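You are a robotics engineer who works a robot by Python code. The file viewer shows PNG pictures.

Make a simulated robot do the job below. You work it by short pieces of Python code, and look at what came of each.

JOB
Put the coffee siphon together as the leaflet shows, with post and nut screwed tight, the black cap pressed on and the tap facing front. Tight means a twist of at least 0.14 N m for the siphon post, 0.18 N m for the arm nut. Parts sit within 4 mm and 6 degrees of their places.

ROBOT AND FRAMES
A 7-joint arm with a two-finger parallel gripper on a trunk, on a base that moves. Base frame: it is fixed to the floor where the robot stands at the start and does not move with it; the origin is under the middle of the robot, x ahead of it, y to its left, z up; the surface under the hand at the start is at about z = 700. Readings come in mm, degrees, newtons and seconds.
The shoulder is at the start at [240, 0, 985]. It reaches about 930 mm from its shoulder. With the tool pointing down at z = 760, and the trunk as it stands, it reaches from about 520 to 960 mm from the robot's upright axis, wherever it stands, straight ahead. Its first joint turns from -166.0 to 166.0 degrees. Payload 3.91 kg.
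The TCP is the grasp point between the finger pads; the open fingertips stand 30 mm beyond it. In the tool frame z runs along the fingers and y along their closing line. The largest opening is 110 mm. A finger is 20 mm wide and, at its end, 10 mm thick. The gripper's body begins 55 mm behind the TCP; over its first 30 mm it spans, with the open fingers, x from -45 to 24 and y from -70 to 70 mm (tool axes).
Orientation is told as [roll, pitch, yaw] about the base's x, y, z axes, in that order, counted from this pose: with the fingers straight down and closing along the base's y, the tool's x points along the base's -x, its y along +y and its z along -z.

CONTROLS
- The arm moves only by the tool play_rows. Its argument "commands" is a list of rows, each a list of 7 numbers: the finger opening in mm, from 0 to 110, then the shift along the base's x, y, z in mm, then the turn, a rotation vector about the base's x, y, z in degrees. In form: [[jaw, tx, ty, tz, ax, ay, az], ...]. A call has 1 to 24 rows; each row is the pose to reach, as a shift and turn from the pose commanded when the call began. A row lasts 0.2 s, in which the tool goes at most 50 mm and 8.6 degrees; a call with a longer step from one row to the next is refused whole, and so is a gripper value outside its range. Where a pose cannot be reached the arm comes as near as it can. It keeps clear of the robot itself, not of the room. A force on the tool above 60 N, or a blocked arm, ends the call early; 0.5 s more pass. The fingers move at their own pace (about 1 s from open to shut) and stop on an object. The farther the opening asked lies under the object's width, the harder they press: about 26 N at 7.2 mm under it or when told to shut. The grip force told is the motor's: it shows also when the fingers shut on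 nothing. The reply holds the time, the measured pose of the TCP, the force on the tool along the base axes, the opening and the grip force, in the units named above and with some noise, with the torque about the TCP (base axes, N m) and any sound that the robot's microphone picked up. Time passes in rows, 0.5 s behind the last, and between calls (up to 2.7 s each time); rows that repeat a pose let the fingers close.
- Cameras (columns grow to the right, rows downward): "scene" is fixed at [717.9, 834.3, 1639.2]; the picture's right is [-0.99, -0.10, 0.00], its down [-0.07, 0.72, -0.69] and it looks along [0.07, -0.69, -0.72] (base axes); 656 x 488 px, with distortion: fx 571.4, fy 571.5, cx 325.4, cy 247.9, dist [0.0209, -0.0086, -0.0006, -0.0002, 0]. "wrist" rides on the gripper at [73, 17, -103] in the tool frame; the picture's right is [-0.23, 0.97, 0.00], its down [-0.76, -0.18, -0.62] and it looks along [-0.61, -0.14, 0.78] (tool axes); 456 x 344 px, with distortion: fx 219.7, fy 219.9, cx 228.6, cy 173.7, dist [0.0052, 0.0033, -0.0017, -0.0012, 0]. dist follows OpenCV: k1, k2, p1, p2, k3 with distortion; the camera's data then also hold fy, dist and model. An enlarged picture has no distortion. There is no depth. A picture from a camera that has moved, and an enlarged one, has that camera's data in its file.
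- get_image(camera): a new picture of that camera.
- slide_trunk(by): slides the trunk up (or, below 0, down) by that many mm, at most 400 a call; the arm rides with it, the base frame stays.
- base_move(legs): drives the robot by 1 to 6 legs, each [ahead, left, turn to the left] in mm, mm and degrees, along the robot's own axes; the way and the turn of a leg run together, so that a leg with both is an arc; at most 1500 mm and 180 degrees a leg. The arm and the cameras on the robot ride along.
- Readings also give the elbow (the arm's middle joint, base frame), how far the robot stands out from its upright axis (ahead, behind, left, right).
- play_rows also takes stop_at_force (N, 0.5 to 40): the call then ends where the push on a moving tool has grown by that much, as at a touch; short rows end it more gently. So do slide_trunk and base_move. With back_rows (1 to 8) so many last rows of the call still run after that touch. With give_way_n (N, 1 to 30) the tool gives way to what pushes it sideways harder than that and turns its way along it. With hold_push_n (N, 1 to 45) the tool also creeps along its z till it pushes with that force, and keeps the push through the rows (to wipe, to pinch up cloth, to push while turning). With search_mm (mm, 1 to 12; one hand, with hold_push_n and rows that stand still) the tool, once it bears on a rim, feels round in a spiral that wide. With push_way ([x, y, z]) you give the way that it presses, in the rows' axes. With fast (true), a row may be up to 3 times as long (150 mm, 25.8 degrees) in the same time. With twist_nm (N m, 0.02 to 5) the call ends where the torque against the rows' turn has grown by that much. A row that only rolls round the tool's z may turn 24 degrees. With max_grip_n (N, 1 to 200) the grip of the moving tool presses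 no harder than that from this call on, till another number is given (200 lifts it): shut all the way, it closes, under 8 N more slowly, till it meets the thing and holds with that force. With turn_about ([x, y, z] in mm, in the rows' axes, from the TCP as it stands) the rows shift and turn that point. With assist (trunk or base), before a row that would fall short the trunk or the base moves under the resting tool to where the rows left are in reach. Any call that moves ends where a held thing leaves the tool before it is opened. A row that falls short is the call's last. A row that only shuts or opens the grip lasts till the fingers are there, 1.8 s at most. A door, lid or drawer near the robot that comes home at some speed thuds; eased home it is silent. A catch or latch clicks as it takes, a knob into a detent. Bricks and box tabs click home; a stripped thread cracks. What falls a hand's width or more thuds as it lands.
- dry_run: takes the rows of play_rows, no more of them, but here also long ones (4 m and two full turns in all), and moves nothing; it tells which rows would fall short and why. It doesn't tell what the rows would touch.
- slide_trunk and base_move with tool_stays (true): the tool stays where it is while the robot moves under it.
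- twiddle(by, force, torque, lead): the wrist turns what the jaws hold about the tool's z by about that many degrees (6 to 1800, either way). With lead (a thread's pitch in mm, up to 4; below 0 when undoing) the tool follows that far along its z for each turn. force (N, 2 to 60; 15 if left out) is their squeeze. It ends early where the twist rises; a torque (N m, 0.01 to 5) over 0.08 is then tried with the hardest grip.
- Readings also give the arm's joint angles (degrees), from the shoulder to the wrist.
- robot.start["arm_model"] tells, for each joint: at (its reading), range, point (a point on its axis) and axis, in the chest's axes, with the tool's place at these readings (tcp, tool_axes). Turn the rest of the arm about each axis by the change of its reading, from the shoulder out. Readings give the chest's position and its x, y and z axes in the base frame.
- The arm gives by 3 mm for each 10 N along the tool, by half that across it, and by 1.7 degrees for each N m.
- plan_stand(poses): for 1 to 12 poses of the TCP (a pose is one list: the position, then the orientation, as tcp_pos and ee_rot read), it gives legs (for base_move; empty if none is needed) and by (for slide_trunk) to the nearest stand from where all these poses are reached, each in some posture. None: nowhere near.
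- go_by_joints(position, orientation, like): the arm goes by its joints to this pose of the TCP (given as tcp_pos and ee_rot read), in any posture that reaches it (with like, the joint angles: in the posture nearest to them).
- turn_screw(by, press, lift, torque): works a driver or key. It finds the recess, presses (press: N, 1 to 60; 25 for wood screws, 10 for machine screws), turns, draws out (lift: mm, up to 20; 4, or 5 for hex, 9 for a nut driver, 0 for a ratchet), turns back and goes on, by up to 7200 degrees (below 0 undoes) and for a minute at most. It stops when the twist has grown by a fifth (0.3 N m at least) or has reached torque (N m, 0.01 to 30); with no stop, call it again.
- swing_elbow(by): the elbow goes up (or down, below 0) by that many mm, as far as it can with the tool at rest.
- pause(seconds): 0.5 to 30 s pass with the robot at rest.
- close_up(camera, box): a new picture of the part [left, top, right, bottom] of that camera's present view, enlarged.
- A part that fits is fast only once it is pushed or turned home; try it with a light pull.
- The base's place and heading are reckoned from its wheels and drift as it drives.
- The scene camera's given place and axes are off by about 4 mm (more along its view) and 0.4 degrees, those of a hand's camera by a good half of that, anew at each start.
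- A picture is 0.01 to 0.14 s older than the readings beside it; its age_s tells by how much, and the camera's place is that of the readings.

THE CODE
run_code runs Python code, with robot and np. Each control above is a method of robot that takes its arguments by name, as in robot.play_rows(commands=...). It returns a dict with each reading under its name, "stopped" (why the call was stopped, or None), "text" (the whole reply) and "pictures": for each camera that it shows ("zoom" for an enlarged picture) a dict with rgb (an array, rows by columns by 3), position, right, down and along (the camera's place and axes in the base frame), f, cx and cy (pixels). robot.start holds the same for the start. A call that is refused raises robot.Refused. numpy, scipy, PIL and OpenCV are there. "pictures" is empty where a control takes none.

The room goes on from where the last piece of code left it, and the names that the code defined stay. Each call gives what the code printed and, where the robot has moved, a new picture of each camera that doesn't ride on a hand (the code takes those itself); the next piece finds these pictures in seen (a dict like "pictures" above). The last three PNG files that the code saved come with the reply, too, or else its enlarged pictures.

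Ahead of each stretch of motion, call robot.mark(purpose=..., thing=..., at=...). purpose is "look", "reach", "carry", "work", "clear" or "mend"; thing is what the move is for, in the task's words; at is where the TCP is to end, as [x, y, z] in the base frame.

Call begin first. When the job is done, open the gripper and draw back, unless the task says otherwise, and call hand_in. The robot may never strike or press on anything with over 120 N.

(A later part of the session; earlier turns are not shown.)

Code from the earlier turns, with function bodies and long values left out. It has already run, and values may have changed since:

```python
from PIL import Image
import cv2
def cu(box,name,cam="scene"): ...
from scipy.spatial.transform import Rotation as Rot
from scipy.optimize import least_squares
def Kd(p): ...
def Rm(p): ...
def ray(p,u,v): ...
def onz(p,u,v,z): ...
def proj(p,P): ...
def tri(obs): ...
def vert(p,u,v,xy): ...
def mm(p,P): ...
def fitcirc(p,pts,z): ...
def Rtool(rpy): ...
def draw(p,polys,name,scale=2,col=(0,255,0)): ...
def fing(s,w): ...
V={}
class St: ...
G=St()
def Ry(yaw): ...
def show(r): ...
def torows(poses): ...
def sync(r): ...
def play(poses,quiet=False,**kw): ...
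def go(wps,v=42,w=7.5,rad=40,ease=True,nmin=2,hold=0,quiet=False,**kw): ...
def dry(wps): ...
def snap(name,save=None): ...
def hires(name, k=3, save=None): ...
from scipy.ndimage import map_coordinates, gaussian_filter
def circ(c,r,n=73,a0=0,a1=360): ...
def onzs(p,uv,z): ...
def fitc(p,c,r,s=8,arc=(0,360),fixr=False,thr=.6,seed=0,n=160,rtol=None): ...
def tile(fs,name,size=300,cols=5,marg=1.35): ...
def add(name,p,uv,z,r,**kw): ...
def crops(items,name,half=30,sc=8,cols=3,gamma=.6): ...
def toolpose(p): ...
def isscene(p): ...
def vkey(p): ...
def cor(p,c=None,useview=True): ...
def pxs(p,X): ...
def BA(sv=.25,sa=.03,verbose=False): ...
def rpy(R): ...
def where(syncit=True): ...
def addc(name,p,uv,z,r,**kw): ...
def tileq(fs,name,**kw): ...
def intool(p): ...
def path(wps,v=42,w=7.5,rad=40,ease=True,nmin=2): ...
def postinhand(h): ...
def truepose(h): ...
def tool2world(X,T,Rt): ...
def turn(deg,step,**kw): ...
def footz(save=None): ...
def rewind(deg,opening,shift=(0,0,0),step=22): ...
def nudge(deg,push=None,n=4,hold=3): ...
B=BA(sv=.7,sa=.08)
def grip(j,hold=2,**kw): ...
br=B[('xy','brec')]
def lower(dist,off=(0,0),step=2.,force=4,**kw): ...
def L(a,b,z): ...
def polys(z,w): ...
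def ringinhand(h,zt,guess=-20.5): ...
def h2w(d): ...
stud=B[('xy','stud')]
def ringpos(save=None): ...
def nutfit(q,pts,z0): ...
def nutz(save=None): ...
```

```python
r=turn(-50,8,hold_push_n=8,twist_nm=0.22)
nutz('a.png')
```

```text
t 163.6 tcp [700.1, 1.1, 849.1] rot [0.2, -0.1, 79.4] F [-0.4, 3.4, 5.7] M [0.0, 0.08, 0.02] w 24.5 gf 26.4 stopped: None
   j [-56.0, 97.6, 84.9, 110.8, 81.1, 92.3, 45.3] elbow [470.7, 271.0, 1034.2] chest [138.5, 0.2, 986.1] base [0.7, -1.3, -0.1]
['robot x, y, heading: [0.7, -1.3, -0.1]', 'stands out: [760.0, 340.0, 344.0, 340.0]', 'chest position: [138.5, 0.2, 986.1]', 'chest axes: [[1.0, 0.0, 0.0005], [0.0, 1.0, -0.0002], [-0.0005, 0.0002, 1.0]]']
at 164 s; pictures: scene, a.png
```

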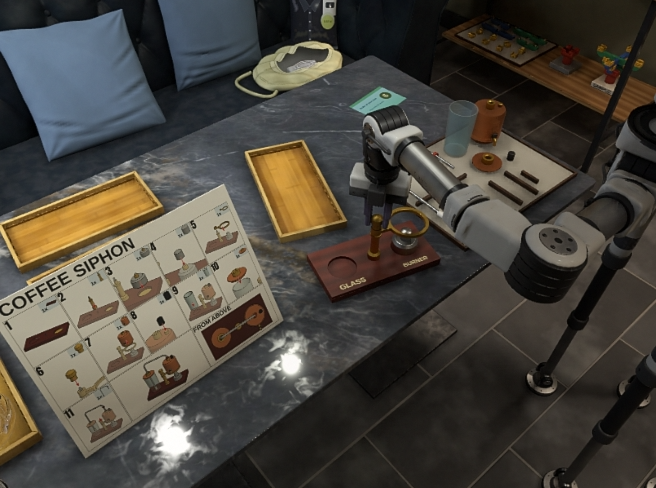

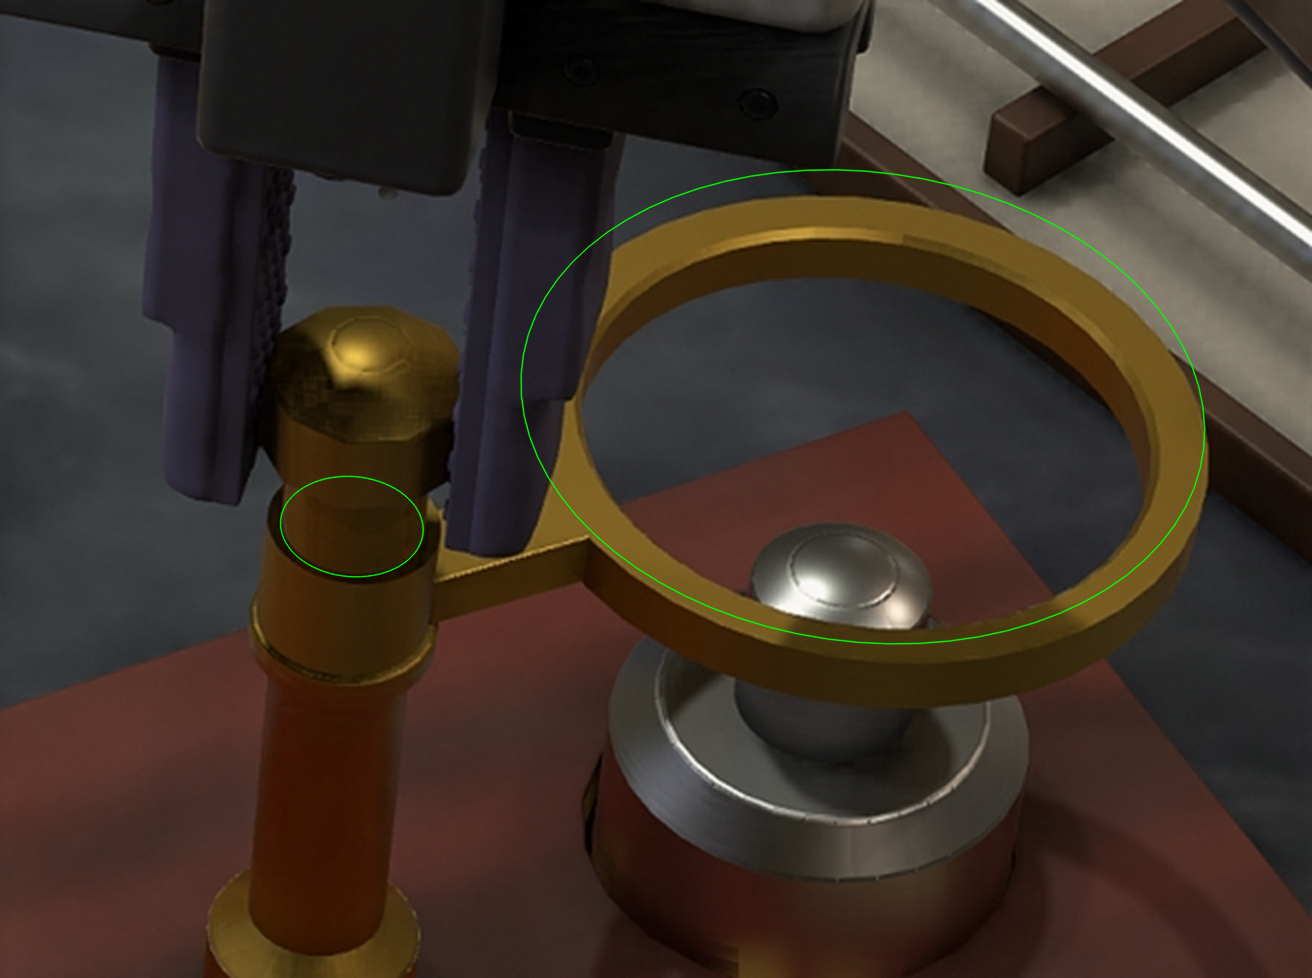

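```python
r=turn(-114,8,hold_push_n=8,twist_nm=0.22)
nutz('a.png')
```

```text
t 166.8 tcp [700.2, 0.7, 848.8] rot [0.2, -0.3, -34.5] F [-0.6, 0.6, 8.5] M [0.02, 0.05, 0.03] w 24.5 gf 26.1 stopped: None
   j [-55.7, 93.5, 82.1, 111.1, 84.1, 96.0, 158.6] elbow [471.5, 276.8, 1010.2] chest [138.4, 0.0, 986.2] base [0.7, -1.3, -0.1]
['robot x, y, heading: [0.7, -1.3, -0.1]', 'stands out: [752.0, 340.0, 344.0, 340.0]', 'chest position: [138.4, 0.0, 986.2]', 'chest axes: [[1.0, 0.0, 0.0006], [0.0, 1.0, 0.0], [-0.0006, 0.0, 1.0]]']
at 167 s; pictures: scene, a.png
```

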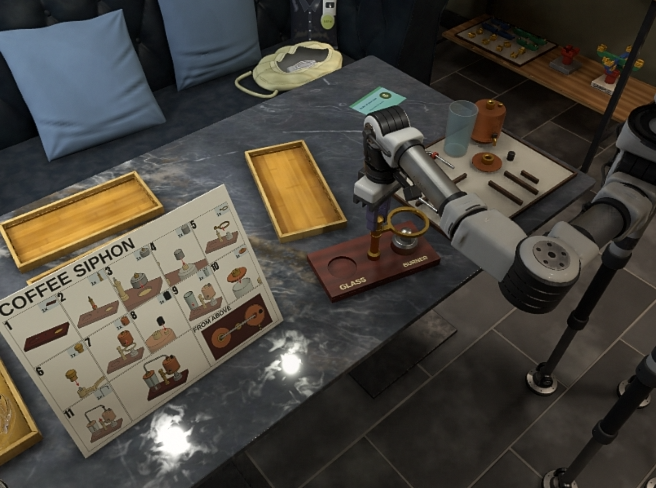

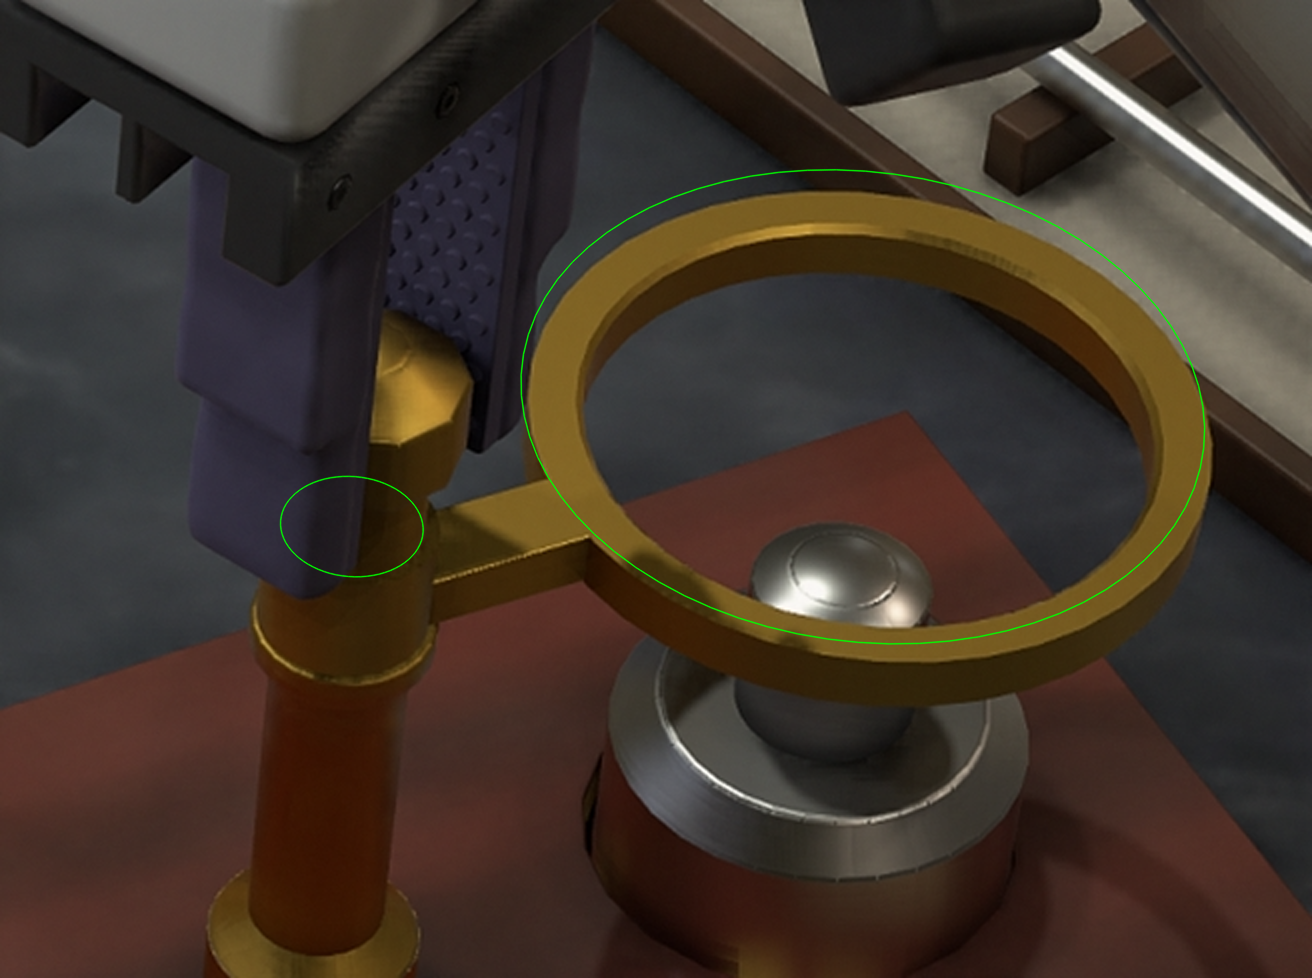

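```python
def edgepts(p,P,s=10,thr=.3):
    im=gaussian_filter(np.sqrt(p['rgb'].astype(float))*16,(.8,.8,0));uv=proj(p,P)
    t=np.gradient(uv,axis=0);nr=np.c_[t[:,1],-t[:,0]];nr/=np.linalg.norm(nr,axis=1)[:,None]
    ds=np.arange(-s-1,s+1.01,.5);E=[];I=[]
    for i in range(len(uv)):
        q=uv[i]+ds[:,None]*nr[i]
        if q.min()<14 or q[:,0].max()>im.shape[1]-8 or q[:,1].max()>im.shape[0]-4: continue
        pr=np.stack([map_coordinates(im[...,k],[q[:,1],q[:,0]],order=1) for k in range(3)],1)
        g=np.linalg.norm(np.gradient(pr,axis=0),axis=1)*2;k=2+np.argmax(g[2:-2])
        if g[k]<3 or g[k]<g[k-1] or g[k]<g[k+1]: continue
        d=.5*(g[k-1]-g[k+1])/(g[k-1]-2*g[k]+g[k+1]);E.append(uv[i]+(ds[k]+d*.5)*nr[i]);I.append(i)
    return np.array(E),np.array(I),nr
h=hires('v29',4);c=cor(h);T,Rt=toolpose(h)
a=fitc(c,[*stud,734.4],13.93,s=12);print(a['c'],a['r'],a['n'])
im=draw(c,[circ([*br,801.3],44),circ([*br,801.3],37),circ([*stud,734.4],13.93),circ([*br,741.5],28)],None,1)
Image.fromarray(im[:900,100:1500]).save('a.png')
```

```text
[701.63   0.3  734.4 ] 14.204380556531083 0.76875
at 167 s; pictures: a.png
```

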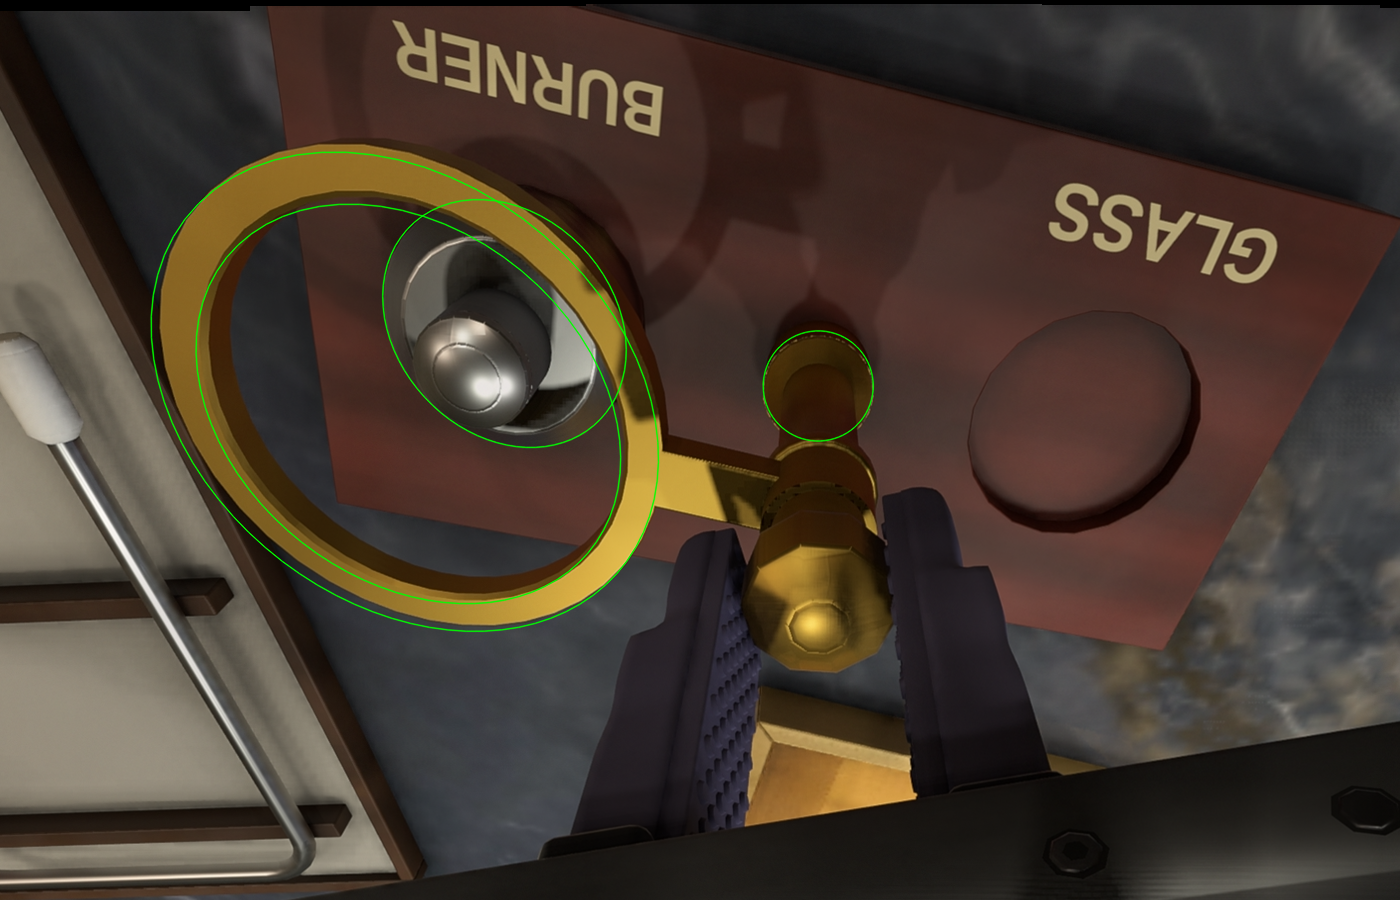

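```python
grec=B[('xy','grec')]
def boardfix(h):
    c=cor(h);d=[]
    for C,rr,s in (([*stud,734.4],14.1,10),([*grec,720.77],31.55,10)):
        try:
            f=fitc(c,C,rr,s=s,rtol=.8)
            if f['n']>.45: d.append(f['c']-C)
        except Exception as e: pass
    print('board offsets',d)
    if d: c['position']=c['position']-np.mean(d,0)
    return c
def ringP(x,r,a):
    R=Rot.from_euler('ZYX',[180+x[0],x[1],x[2]],degrees=True).as_matrix()
    return np.r_[stud,801.3]+np.c_[75.1+r*np.cos(a),r*np.sin(a),0*a]@R.T
def ringfit(cs,x0=(29,1,0),save=None):
    x=np.array(x0,float);a=np.radians(np.linspace(-165,165,200))
    for s in (12,5,3):
        D=[]
        for c in cs:
            E,I,nr=edgepts(c,ringP(x,43.9,a),s);D.append((c,E,I,nr))
        def res(x): return np.concatenate([((proj(c,ringP(x,43.9,a))[I]-E)*nr[I]).sum(1) for c,E,I,nr in D])
        x=least_squares(res,x,loss='cauchy',f_scale=1).x
    print('ring heading,droop,roll',x,'centre',ringP(x,0,a[:1])[0],'vs',br,'inliers',(abs(res(x))<1.5).mean())
    if save:
        ims=[]
        for c in cs:
            im=draw(c,[ringP(x,43.9,a)],None,1);m=proj(c,ringP(x,0,a[:1]))[0];ims.append(cv2.getRectSubPix(im,(600,600),tuple(float(k) for k in m)))
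        Image.fromarray(np.hstack(ims)).save(save)
    return x
def scz(box=[355,195,435,255]): return cor(robot.close_up(camera="scene",box=box)["pictures"]["zoom"])
c=boardfix(h);cS=scz()
ringfit([c]);ringfit([cS]);ringfit([c,cS],save='a.png')
c26=boardfix(V['v26_hi']);ringfit([c26],(30,2,0))
```

```text
board offsets [array([ 0.8, -0.9,  0. ]), array([ 0.66, -1.07,  0.  ])]
ring heading,droop,roll [29.    1.11  0.43] centre [635.15 -35.21 799.84] vs [636.17 -37.22] inliers 0.915
ring heading,droop,roll [28.87  1.09  0.09] centre [635.08 -35.07 799.88] vs [636.17 -37.22] inliers 0.975
ring heading,droop,roll [28.98  1.12  0.28] centre [635.15 -35.19 799.84] vs [636.17 -37.22] inliers 0.93
board offsets [array([-0.42, -0.01,  0.  ]), array([-0.44,  0.23,  0.  ])]
ring heading,droop,roll [30.33  2.34 -0.43] centre [636.06 -36.7  798.23] vs [636.17 -37.22] inliers 0.8690476190476191
at 167 s; pictures: a.png
```

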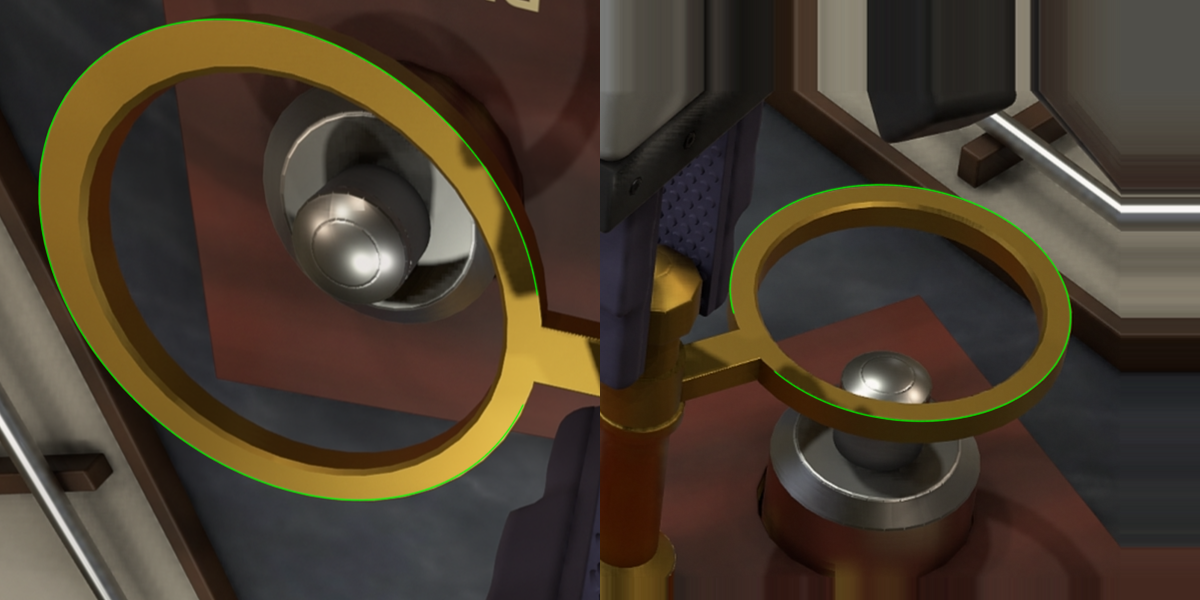

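```python
robot.mark(purpose="mend",thing="ring arm",at=[*stud,828])
rows=[[34,0,0,2.5,0,0,0]]*2+[[34,0,0,2.5,0,0,a] for a in (16,36,56,76,92)]+[[34,0,0,2.5-d,0,0,92] for d in (0,7,14,19,21)]+[[34,0,0,-18.5,0,0,a] for a in (95,98,100,100)]
r=robot.play_rows(commands=rows);G.last=r;sync(r);G.jaw=34.;show(r)
where(False)
x=ringfit([scz()])
zS=cu([355,195,415,240],"c.png")
h=hires('v30',4);Image.fromarray(h['rgb'][200:900,500:1400]).save('a.png')
```

```text
t 170.0 tcp [701.2, -0.4, 827.2] rot [0.0, -0.1, 65.0] F [0.0, 0.1, -0.4] M [0.01, 0.03, 0.02] w 33.5 gf 0.0 stopped: None
   j [-56.0, 95.8, 87.1, 111.4, 83.5, 90.7, 59.2] elbow [472.4, 277.8, 1026.0] chest [140.6, 0.8, 985.7] base [0.7, -1.3, -0.1]
cam-derived tcp [701.87  -0.8  826.46] rpy [ 0.19  0.06 65.2 ] | minus cmd [ 0.67 -0.4  -0.74] [-0.07  0.24  0.2 ]
ring heading,droop,roll [28.7   1.01 -0.03] centre [634.97 -34.87 799.98] vs [636.17 -37.22] inliers 0.9308176100628931
at 170 s; pictures: scene, c.png, a.png
```

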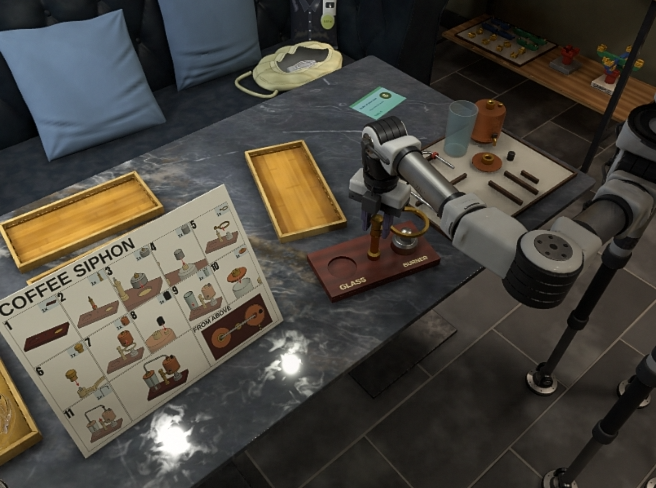

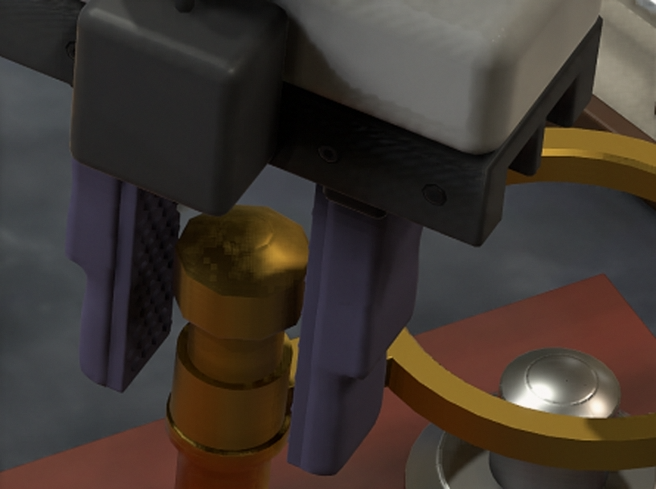

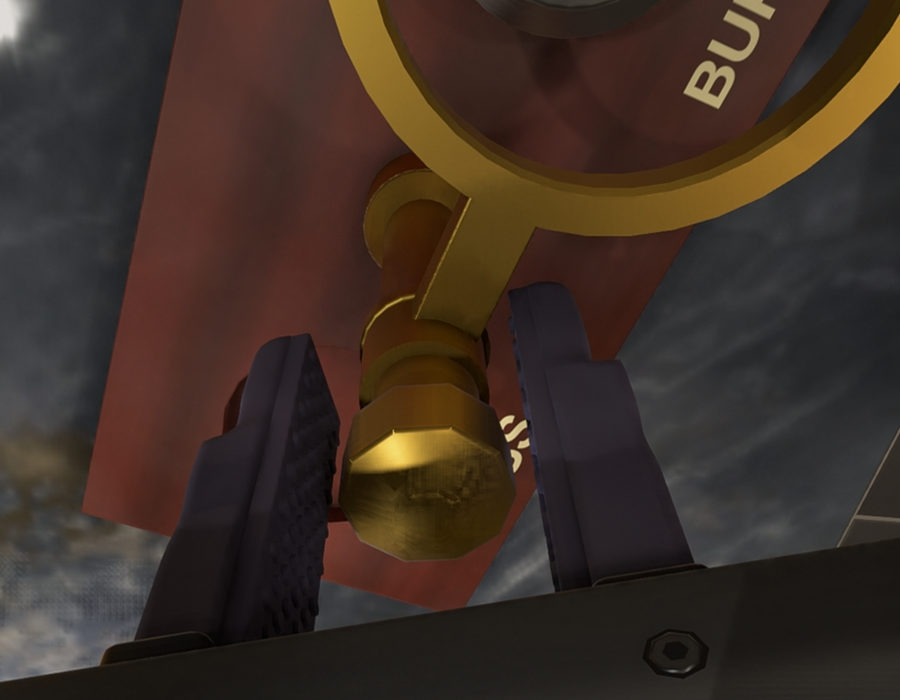

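```python
def roll(d,n=3):
    rows=[[G.jaw,0,0,0,0,0,d*(i+1)/n] for i in range(n)]
    r=robot.play_rows(commands=rows);G.last=r;sync(r);print(r['ee_rot'],r['contact_force'],r['torque'],r['stopped']);return r
x=np.array([28.7,1,0]);step=7
for k in range(5):
    roll(step);x=ringfit([scz()],x)
    if x[0]>31.4: break
    step=4 if x[0]<29.1 else min(4,32.0-x[0])
h=hires('v31',4);Image.fromarray(h['rgb'][0:900,400:1700]).save('a.png')
ringfit([boardfix(h)],x)
```

```text
[0.1, 0.0, 72.0] [-1.2, -0.1, 0.1] [0.01, 0.02, -0.01] None
ring heading,droop,roll [29.19  0.99 -0.16] centre [635.27 -35.42 800.01] vs [636.17 -37.22] inliers 0.8773006134969326
[0.4, -0.1, 74.7] [-0.8, 0.3, -0.5] [0.01, 0.0, 0.0] None
ring heading,droop,roll [31.87  1.23  4.5 ] centre [637.07 -38.46 799.69] vs [636.17 -37.22] inliers 0.6846846846846847
board offsets [array([0.55, 0.31, 0.  ])]
ring heading,droop,roll [35.14  1.38 -1.12] centre [639.43 -42.02 799.49] vs [636.17 -37.22] inliers 0.9345794392523364
at 172 s; pictures: scene, a.png
```

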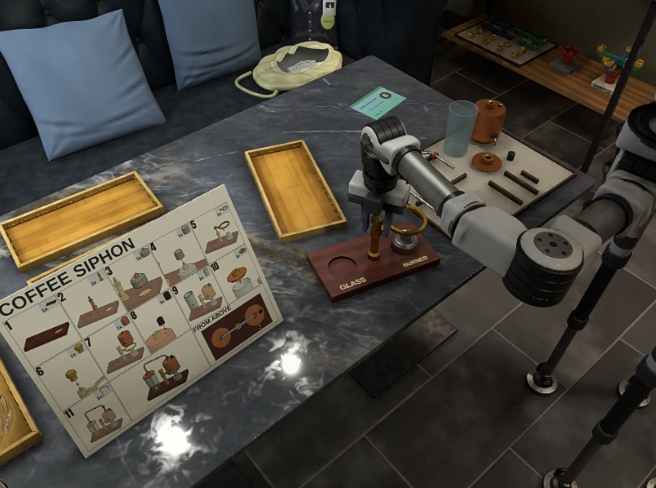

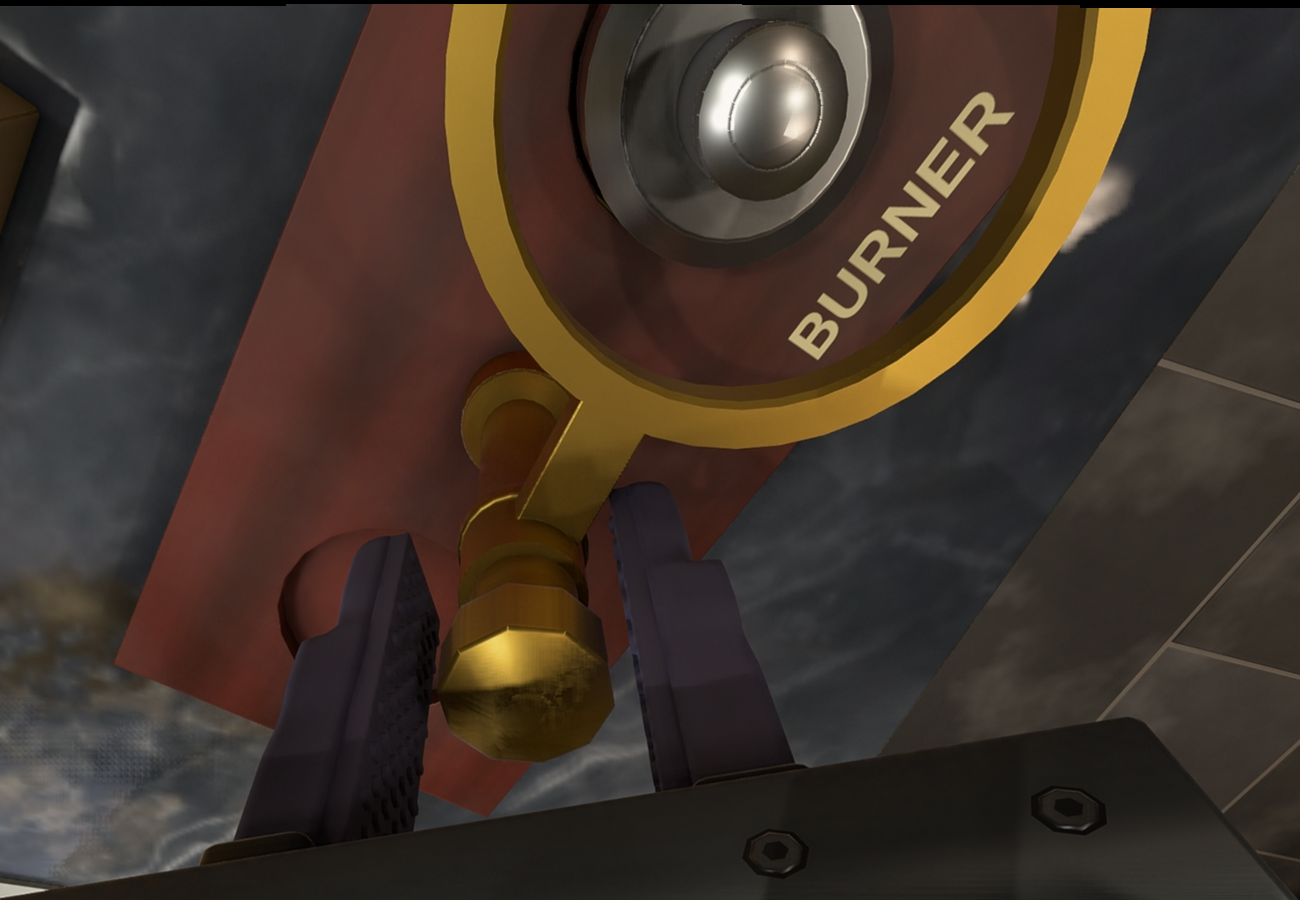

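```python
c=boardfix(h);cS=scz()
ringfit([cS],(35,1,0));x=ringfit([c,cS],(35,1,0),save='a.png')
where(False)
```

```text
board offsets [array([0.55, 0.31, 0.  ])]
ring heading,droop,roll [34.54  1.07 -0.17] centre [638.98 -41.38 799.9 ] vs [636.17 -37.22] inliers 0.8698224852071006
ring heading,droop,roll [34.84  1.19  0.16] centre [639.2  -41.7  799.74] vs [636.17 -37.22] inliers 0.781021897810219
cam-derived tcp [701.81   1.17 826.08] rpy [ 0.35 -0.06 74.95] | minus cmd [ 0.01  0.77 -0.52] [-0.05 -0.04  0.25]
at 172 s; pictures: a.png
```

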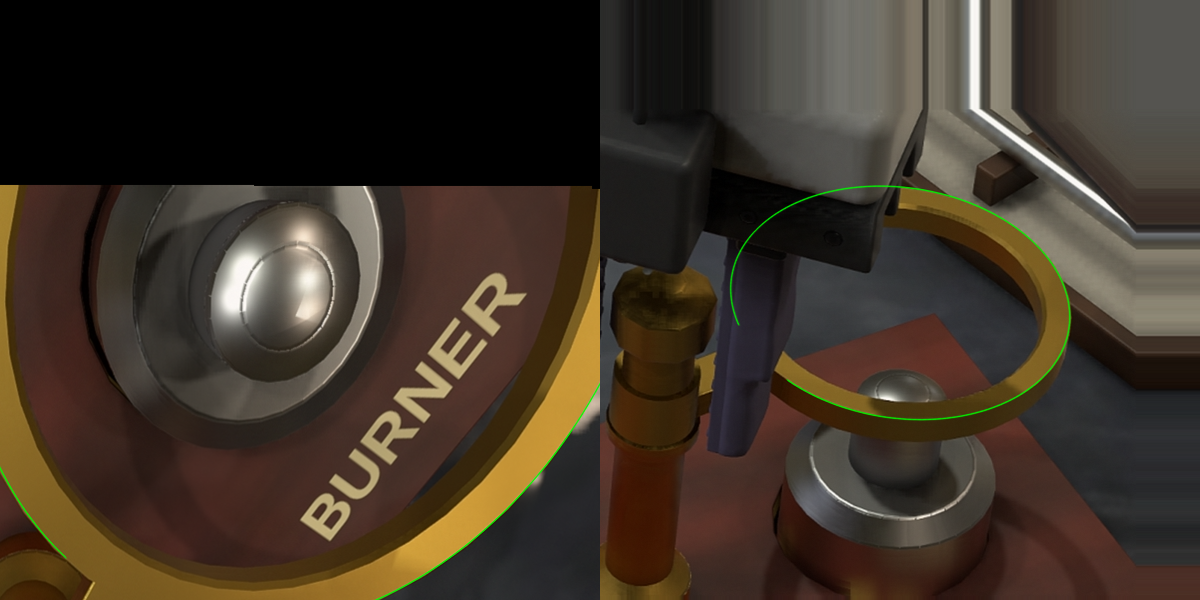

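```python
s=[-.4,.3]
rows=[[34,0,0,0,0,0,-3],[34,*s,8,0,0,-4],[34,*s,17,0,0,-4],[38,*s,22.5,0,0,-2]]
tot=253.5-74.8
rows+=[[38,*s,22.5,0,0,a] for a in np.linspace(-2,tot,10)[1:]]+[[38,*s,22.5,0,0,tot],[0,*s,22.5,0,0,tot],[0,*s,22.5,0,0,tot]]
r=robot.play_rows(commands=rows);G.last=r;sync(r);G.jaw=0.;show(r)
x=ringfit([scz()],(34.6,1,0))
robot.mark(purpose="work",thing="arm nut",at=[*stud,848])
r=turn(-60,3,hold_push_n=8,twist_nm=0.22)
x=ringfit([scz()],x-[1,.4,0],save='a.png')
```

```text
t 175.9 tcp [700.2, 1.0, 848.8] rot [0.3, 0.0, -106.2] F [-0.6, 0.3, -0.2] M [0.01, 0.03, 0.0] w 24.5 gf 25.4 stopped: None
   j [-56.7, 109.1, 92.6, 111.2, 73.0, 80.6, -126.5] elbow [456.4, 265.5, 1100.1] chest [140.8, -1.2, 985.0] base [0.7, -1.3, -0.1]
ring heading,droop,roll [34.72  1.09  0.05] centre [639.11 -41.57 799.87] vs [636.17 -37.22] inliers 0.9337748344370861
t 180.3 tcp [700.3, 0.8, 848.6] rot [0.3, 0.0, -166.2] F [0.4, 0.1, 7.7] M [-0.01, 0.06, 0.05] w 24.5 gf 26.3 stopped: None
   j [-56.6, 104.3, 89.4, 110.9, 76.2, 85.2, -67.6] elbow [463.1, 273.0, 1072.3] chest [140.4, -1.2, 985.2] base [0.7, -1.3, -0.1]
['robot x, y, heading: [0.7, -1.3, -0.1]', 'stands out: [802.0, 340.0, 345.0, 340.0]', 'chest position: [140.4, -1.2, 985.2]', 'chest axes: [[1.0, 0.0, 0.0006], [0.0, 1.0, 0.0], [-0.0006, 0.0, 1.0]]']
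ring heading,droop,roll [34.42  0.69  0.22] centre [638.88 -41.26 800.39] vs [636.17 -37.22] inliers 0.9269662921348315
at 180 s; pictures: scene, a.png
```

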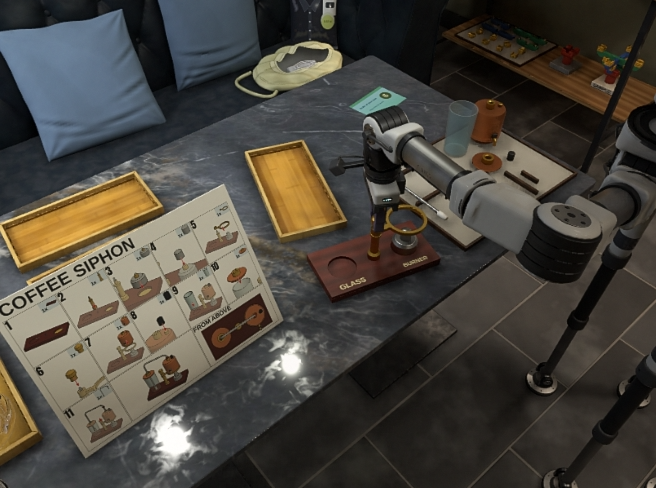

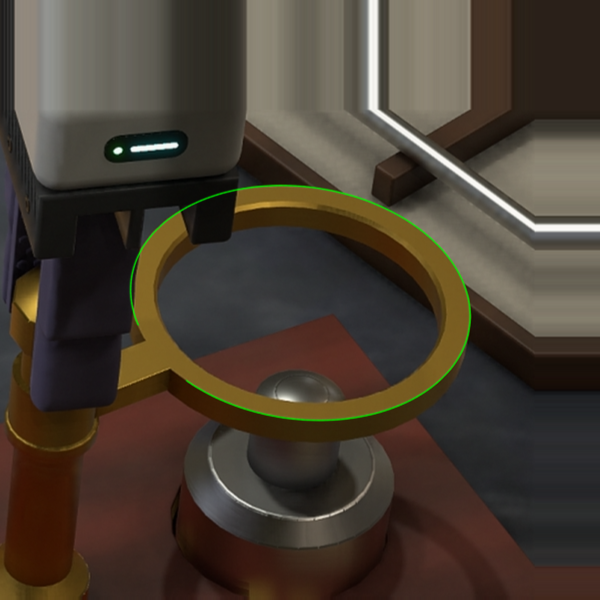

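```python
robot.mark(purpose="mend",thing="ring arm",at=[*stud,827])
rows=[[110,0,0,2.5,0,0,0]]*2+[[110,0,0,2.5-d,0,0,a] for d,a in ((3,-2),(10,-6),(17,-10),(21,-14),(22,-17),(22,-19),(22,-20))]
r=robot.play_rows(commands=rows);G.last=r;sync(r);G.jaw=110.;show(r)
where(False)
x=ringfit([scz()],x)
h=hires('v32',4);Image.fromarray(h['rgb'][100:1000,300:1700]).save('a.png')
zS=cu([355,190,435,250],"c.png")
```

```text
t 182.3 tcp [700.5, 1.1, 826.3] rot [0.2, 0.1, 173.5] F [-0.8, 0.0, -0.6] M [0.02, 0.02, -0.01] w 110.0 gf 0.0 stopped: None
   j [-56.5, 101.6, 90.8, 111.6, 79.4, 84.8, -48.1] elbow [460.7, 275.9, 1057.0] chest [140.8, -1.2, 985.0] base [0.7, -1.3, -0.1]
cam-derived tcp [701.01   0.82 827.61] rpy [  0.26   0.17 173.58] | minus cmd [ 0.51 -0.28  1.31] [-0.07 -0.06  0.08]
ring heading,droop,roll [34.38  0.66  0.16] centre [638.85 -41.22 800.43] vs [636.17 -37.22] inliers 0.9240506329113924
at 182 s; pictures: scene, a.png, c.png
```

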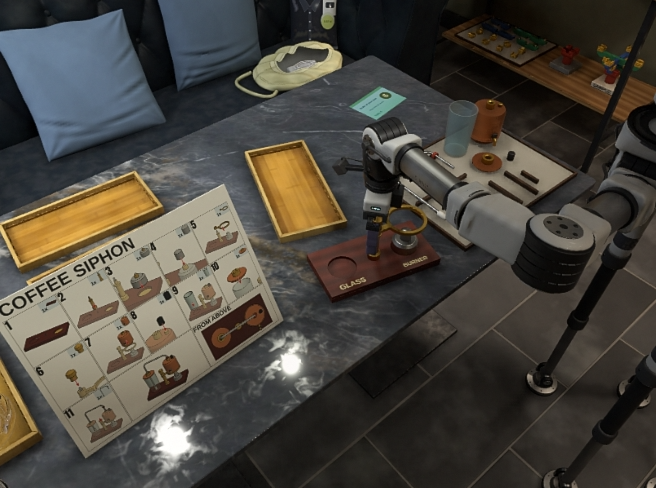

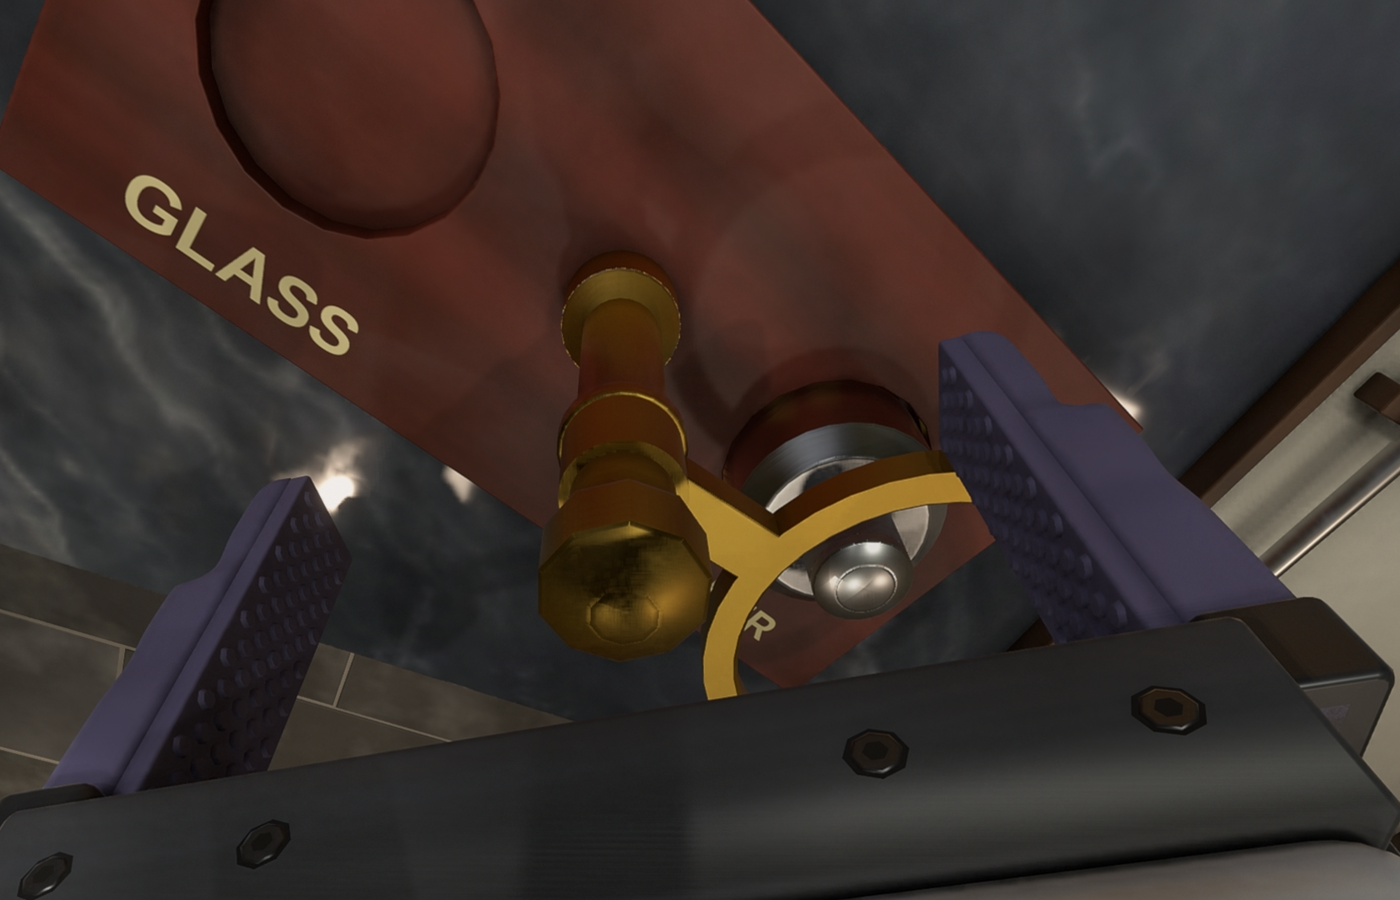

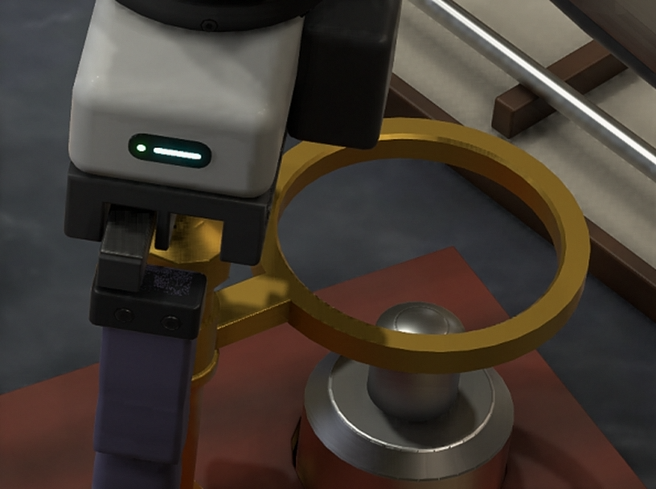

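```python
def ringnow(x):
    cS=scz();best=None
    import io,contextlib
    for d in (0,-1.5,-3):
        f=io.StringIO()
        with contextlib.redirect_stdout(f): y=ringfit([cS],(x[0]+d,.7,0))
        inl=float(f.getvalue().split()[-1])
        if best is None or inl>best[0]: best=(inl,y,f.getvalue())
    print(best[2].strip());return best[1]
roll(-5.2,5);x=ringnow(x)
for k in range(2):
    if x[0]<31.8: break
    roll(-min(x[0]-31.4,2.2),3);x=ringnow(x)
```

```text
[0.3, 0.1, 168.4] [0.3, -0.5, 0.0] [-0.03, 0.02, 0.03] None
ring heading,droop,roll [33.28  0.63  0.24] centre [638.05 -40.02 800.47] vs [636.17 -37.22] inliers 0.9392265193370166
[0.3, 0.1, 166.5] [-0.4, -0.6, -0.1] [-0.01, 0.0, 0.02] None
ring heading,droop,roll [31.31  0.58  0.33] centre [636.67 -37.83 800.54] vs [636.17 -37.22] inliers 0.9243243243243243
at 184 s; pictures: scene, 1096_zoom.png, 1098_zoom.png
```

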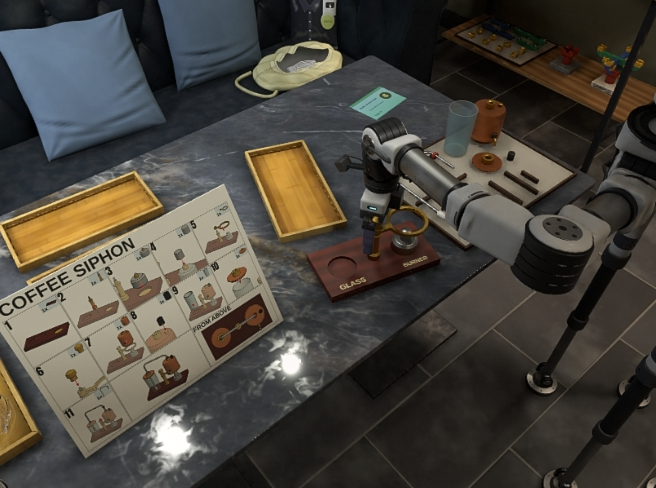

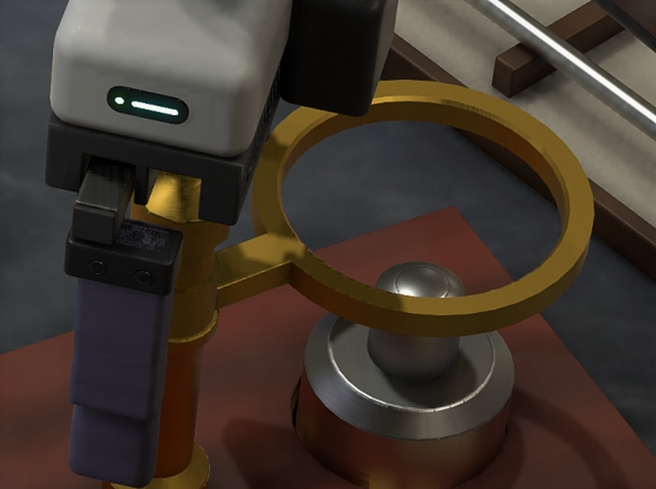

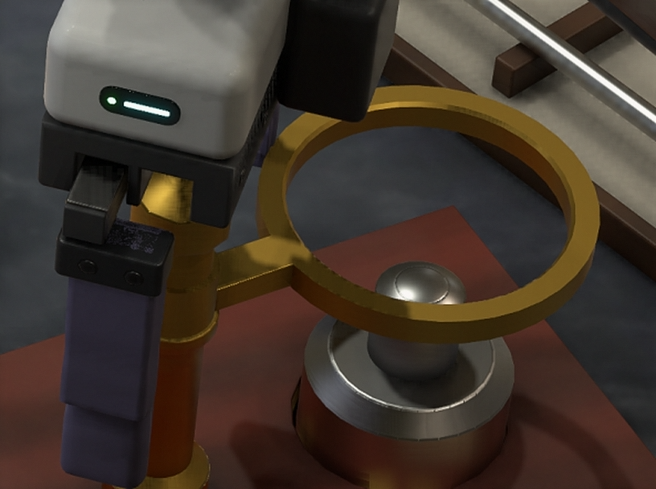

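```python
tot=193.8-166.5
rows=[[110,0,0,0,0,0,2],[110,0,0,7,0,0,6],[110,0,0,15,0,0,13],[110,0,0,21,0,0,20],[40,0,0,22,0,0,tot],[40,0,0,22,0,0,tot],[0,0,0,22,0,0,tot],[0,0,0,22,0,0,tot]]
r=robot.play_rows(commands=rows);G.last=r;sync(r);G.jaw=0.;show(r)
robot.mark(purpose="work",thing="arm nut",at=[*stud,848])
r=turn(-120,5,hold_push_n=8,twist_nm=0.12)
x=ringnow(x+[1,0,0])
```

```text
t 186.7 tcp [700.8, 0.1, 848.3] rot [0.3, 0.2, -166.1] F [0.1, -0.7, -0.2] M [0.0, 0.0, -0.03] w 24.2 gf 26.1 stopped: None
   j [-56.8, 104.9, 89.8, 111.2, 76.1, 84.6, -67.7] elbow [461.0, 273.1, 1076.1] chest [140.8, -1.3, 985.0] base [0.7, -1.3, -0.1]
t 191.6 tcp [700.6, -0.2, 848.0] rot [-0.1, 0.3, 96.9] F [-0.5, -0.8, 0.9] M [-0.02, -0.01, -0.06] w 24.2 gf 25.9 stopped: stopped in row 20: the torque grew by the amount asked; the commanded pose is now the measured one
   j [-56.4, 98.9, 85.8, 111.1, 80.1, 90.4, 28.1] elbow [469.0, 278.0, 1044.5] chest [140.8, -1.2, 984.9] base [0.7, -1.3, -0.1]
['stands out: [759.0, 340.0, 346.0, 340.0]', 'chest position: [140.8, -1.2, 984.9]', 'chest axes: [[1.0, 0.0001, 0.0], [-0.0001, 1.0, 0.0001], [0.0, -0.0001, 1.0]]', 'stopped in row 20: the torque grew by the amount asked; the commanded pose is now the measured one']
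ring heading,droop,roll [30.64 -0.    0.33] centre [636.21 -37.08 801.3 ] vs [636.17 -37.22] inliers 0.9217877094972067
at 192 s; pictures: scene, 1102_zoom.png
```

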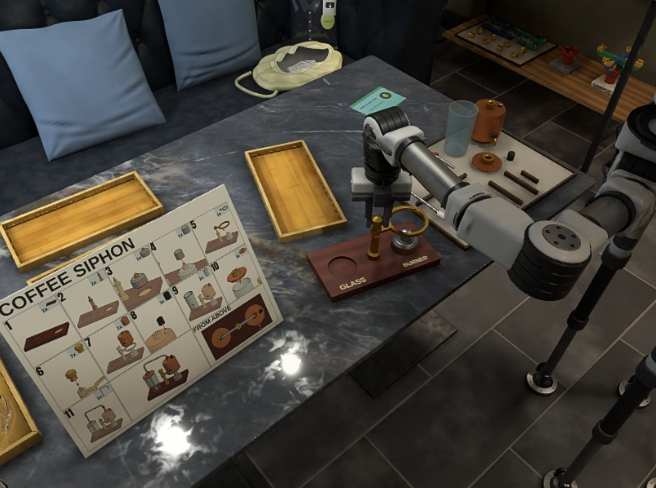

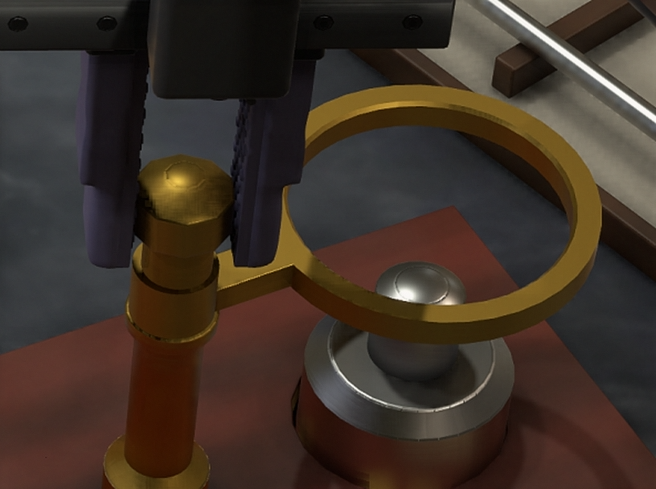

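```python
r=nudge(-2.5,8,n=3,hold=2);x=ringnow(x+[.5,0,0])
```

```text
t 192.7 tcp [700.6, -0.2, 847.9] rot [-0.1, 0.2, 94.8] F [1.3, -0.2, 8.6] M [-0.01, 0.1, 0.13] w 24.2 gf 26.2 stopped: None
   j [-56.4, 98.8, 85.8, 111.1, 80.2, 90.5, 30.2] elbow [467.6, 275.8, 1042.3] chest [140.3, -1.2, 985.1] base [0.7, -1.3, -0.1]
['mean force: [0.0, -0.31, 8.6]']
ring heading,droop,roll [30.61  0.01  0.28] centre [636.19 -37.04 801.29] vs [636.17 -37.22] inliers 0.9230769230769231
at 193 s; pictures: scene, 1105_zoom.png
```

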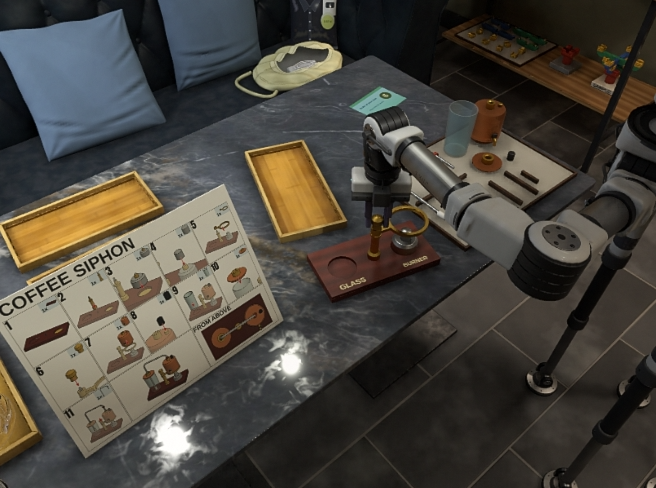

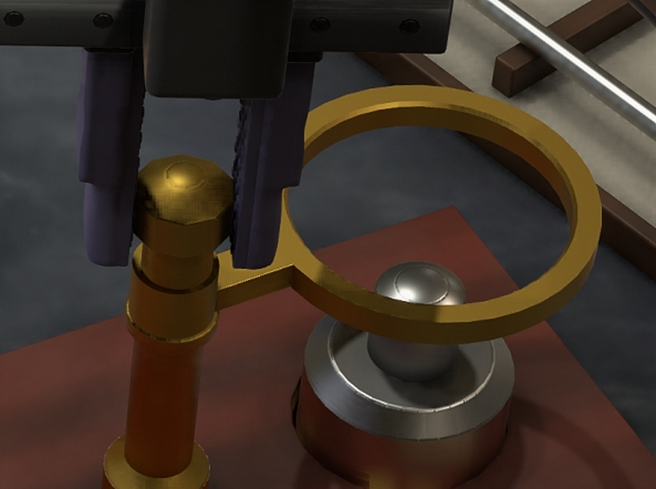

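```python
r=nudge(-4,8,n=4,hold=1);x=ringnow(x+[.5,0,0])
```

```text
t 194.0 tcp [700.6, -0.2, 847.9] rot [-0.1, 0.2, 91.1] F [-0.1, -1.1, 6.5] M [0.03, 0.03, 0.18] w 24.2 gf 26.1 stopped: None
   j [-56.4, 98.6, 85.7, 111.1, 80.3, 90.7, 33.9] elbow [465.6, 277.6, 1042.0] chest [140.4, -1.2, 985.1] base [0.7, -1.3, -0.1]
[]
ring heading,droop,roll [30.64  0.03  0.31] centre [636.21 -37.08 801.26] vs [636.17 -37.22] inliers 0.943502824858757
at 194 s; pictures: scene, 1108_zoom.png
```

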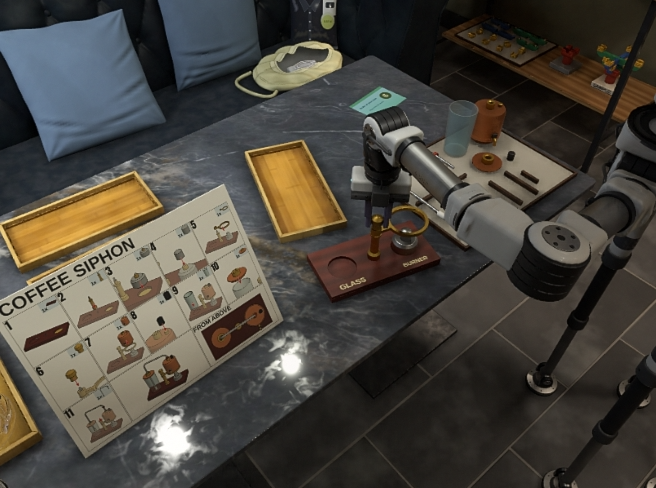

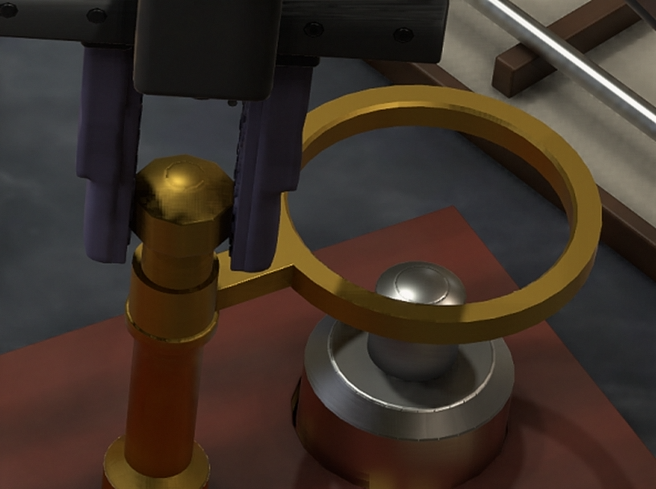

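```python
r=nudge(-4.5,8,n=4,hold=1);x=ringnow(x+[.5,0,0])
for i in range(2): print(robot.pause(seconds=.5)['torque'])
```

```text
t 195.3 tcp [700.6, -0.2, 847.9] rot [-0.1, 0.3, 86.5] F [0.4, 0.0, 6.0] M [-0.01, 0.06, 0.15] w 24.2 gf 26.2 stopped: None
   j [-56.4, 98.4, 85.5, 111.1, 80.5, 90.9, 38.3] elbow [466.9, 277.2, 1037.3] chest [140.4, -1.2, 985.1] base [0.7, -1.3, -0.1]
[]
ring heading,droop,roll [30.61  0.02  0.29] centre [636.19 -37.05 801.28] vs [636.17 -37.22] inliers 0.9470588235294117
[0.02, 0.03, 0.1]
[0.03, 0.07, 0.09]
at 196 s; pictures: scene, 1111_zoom.png
```

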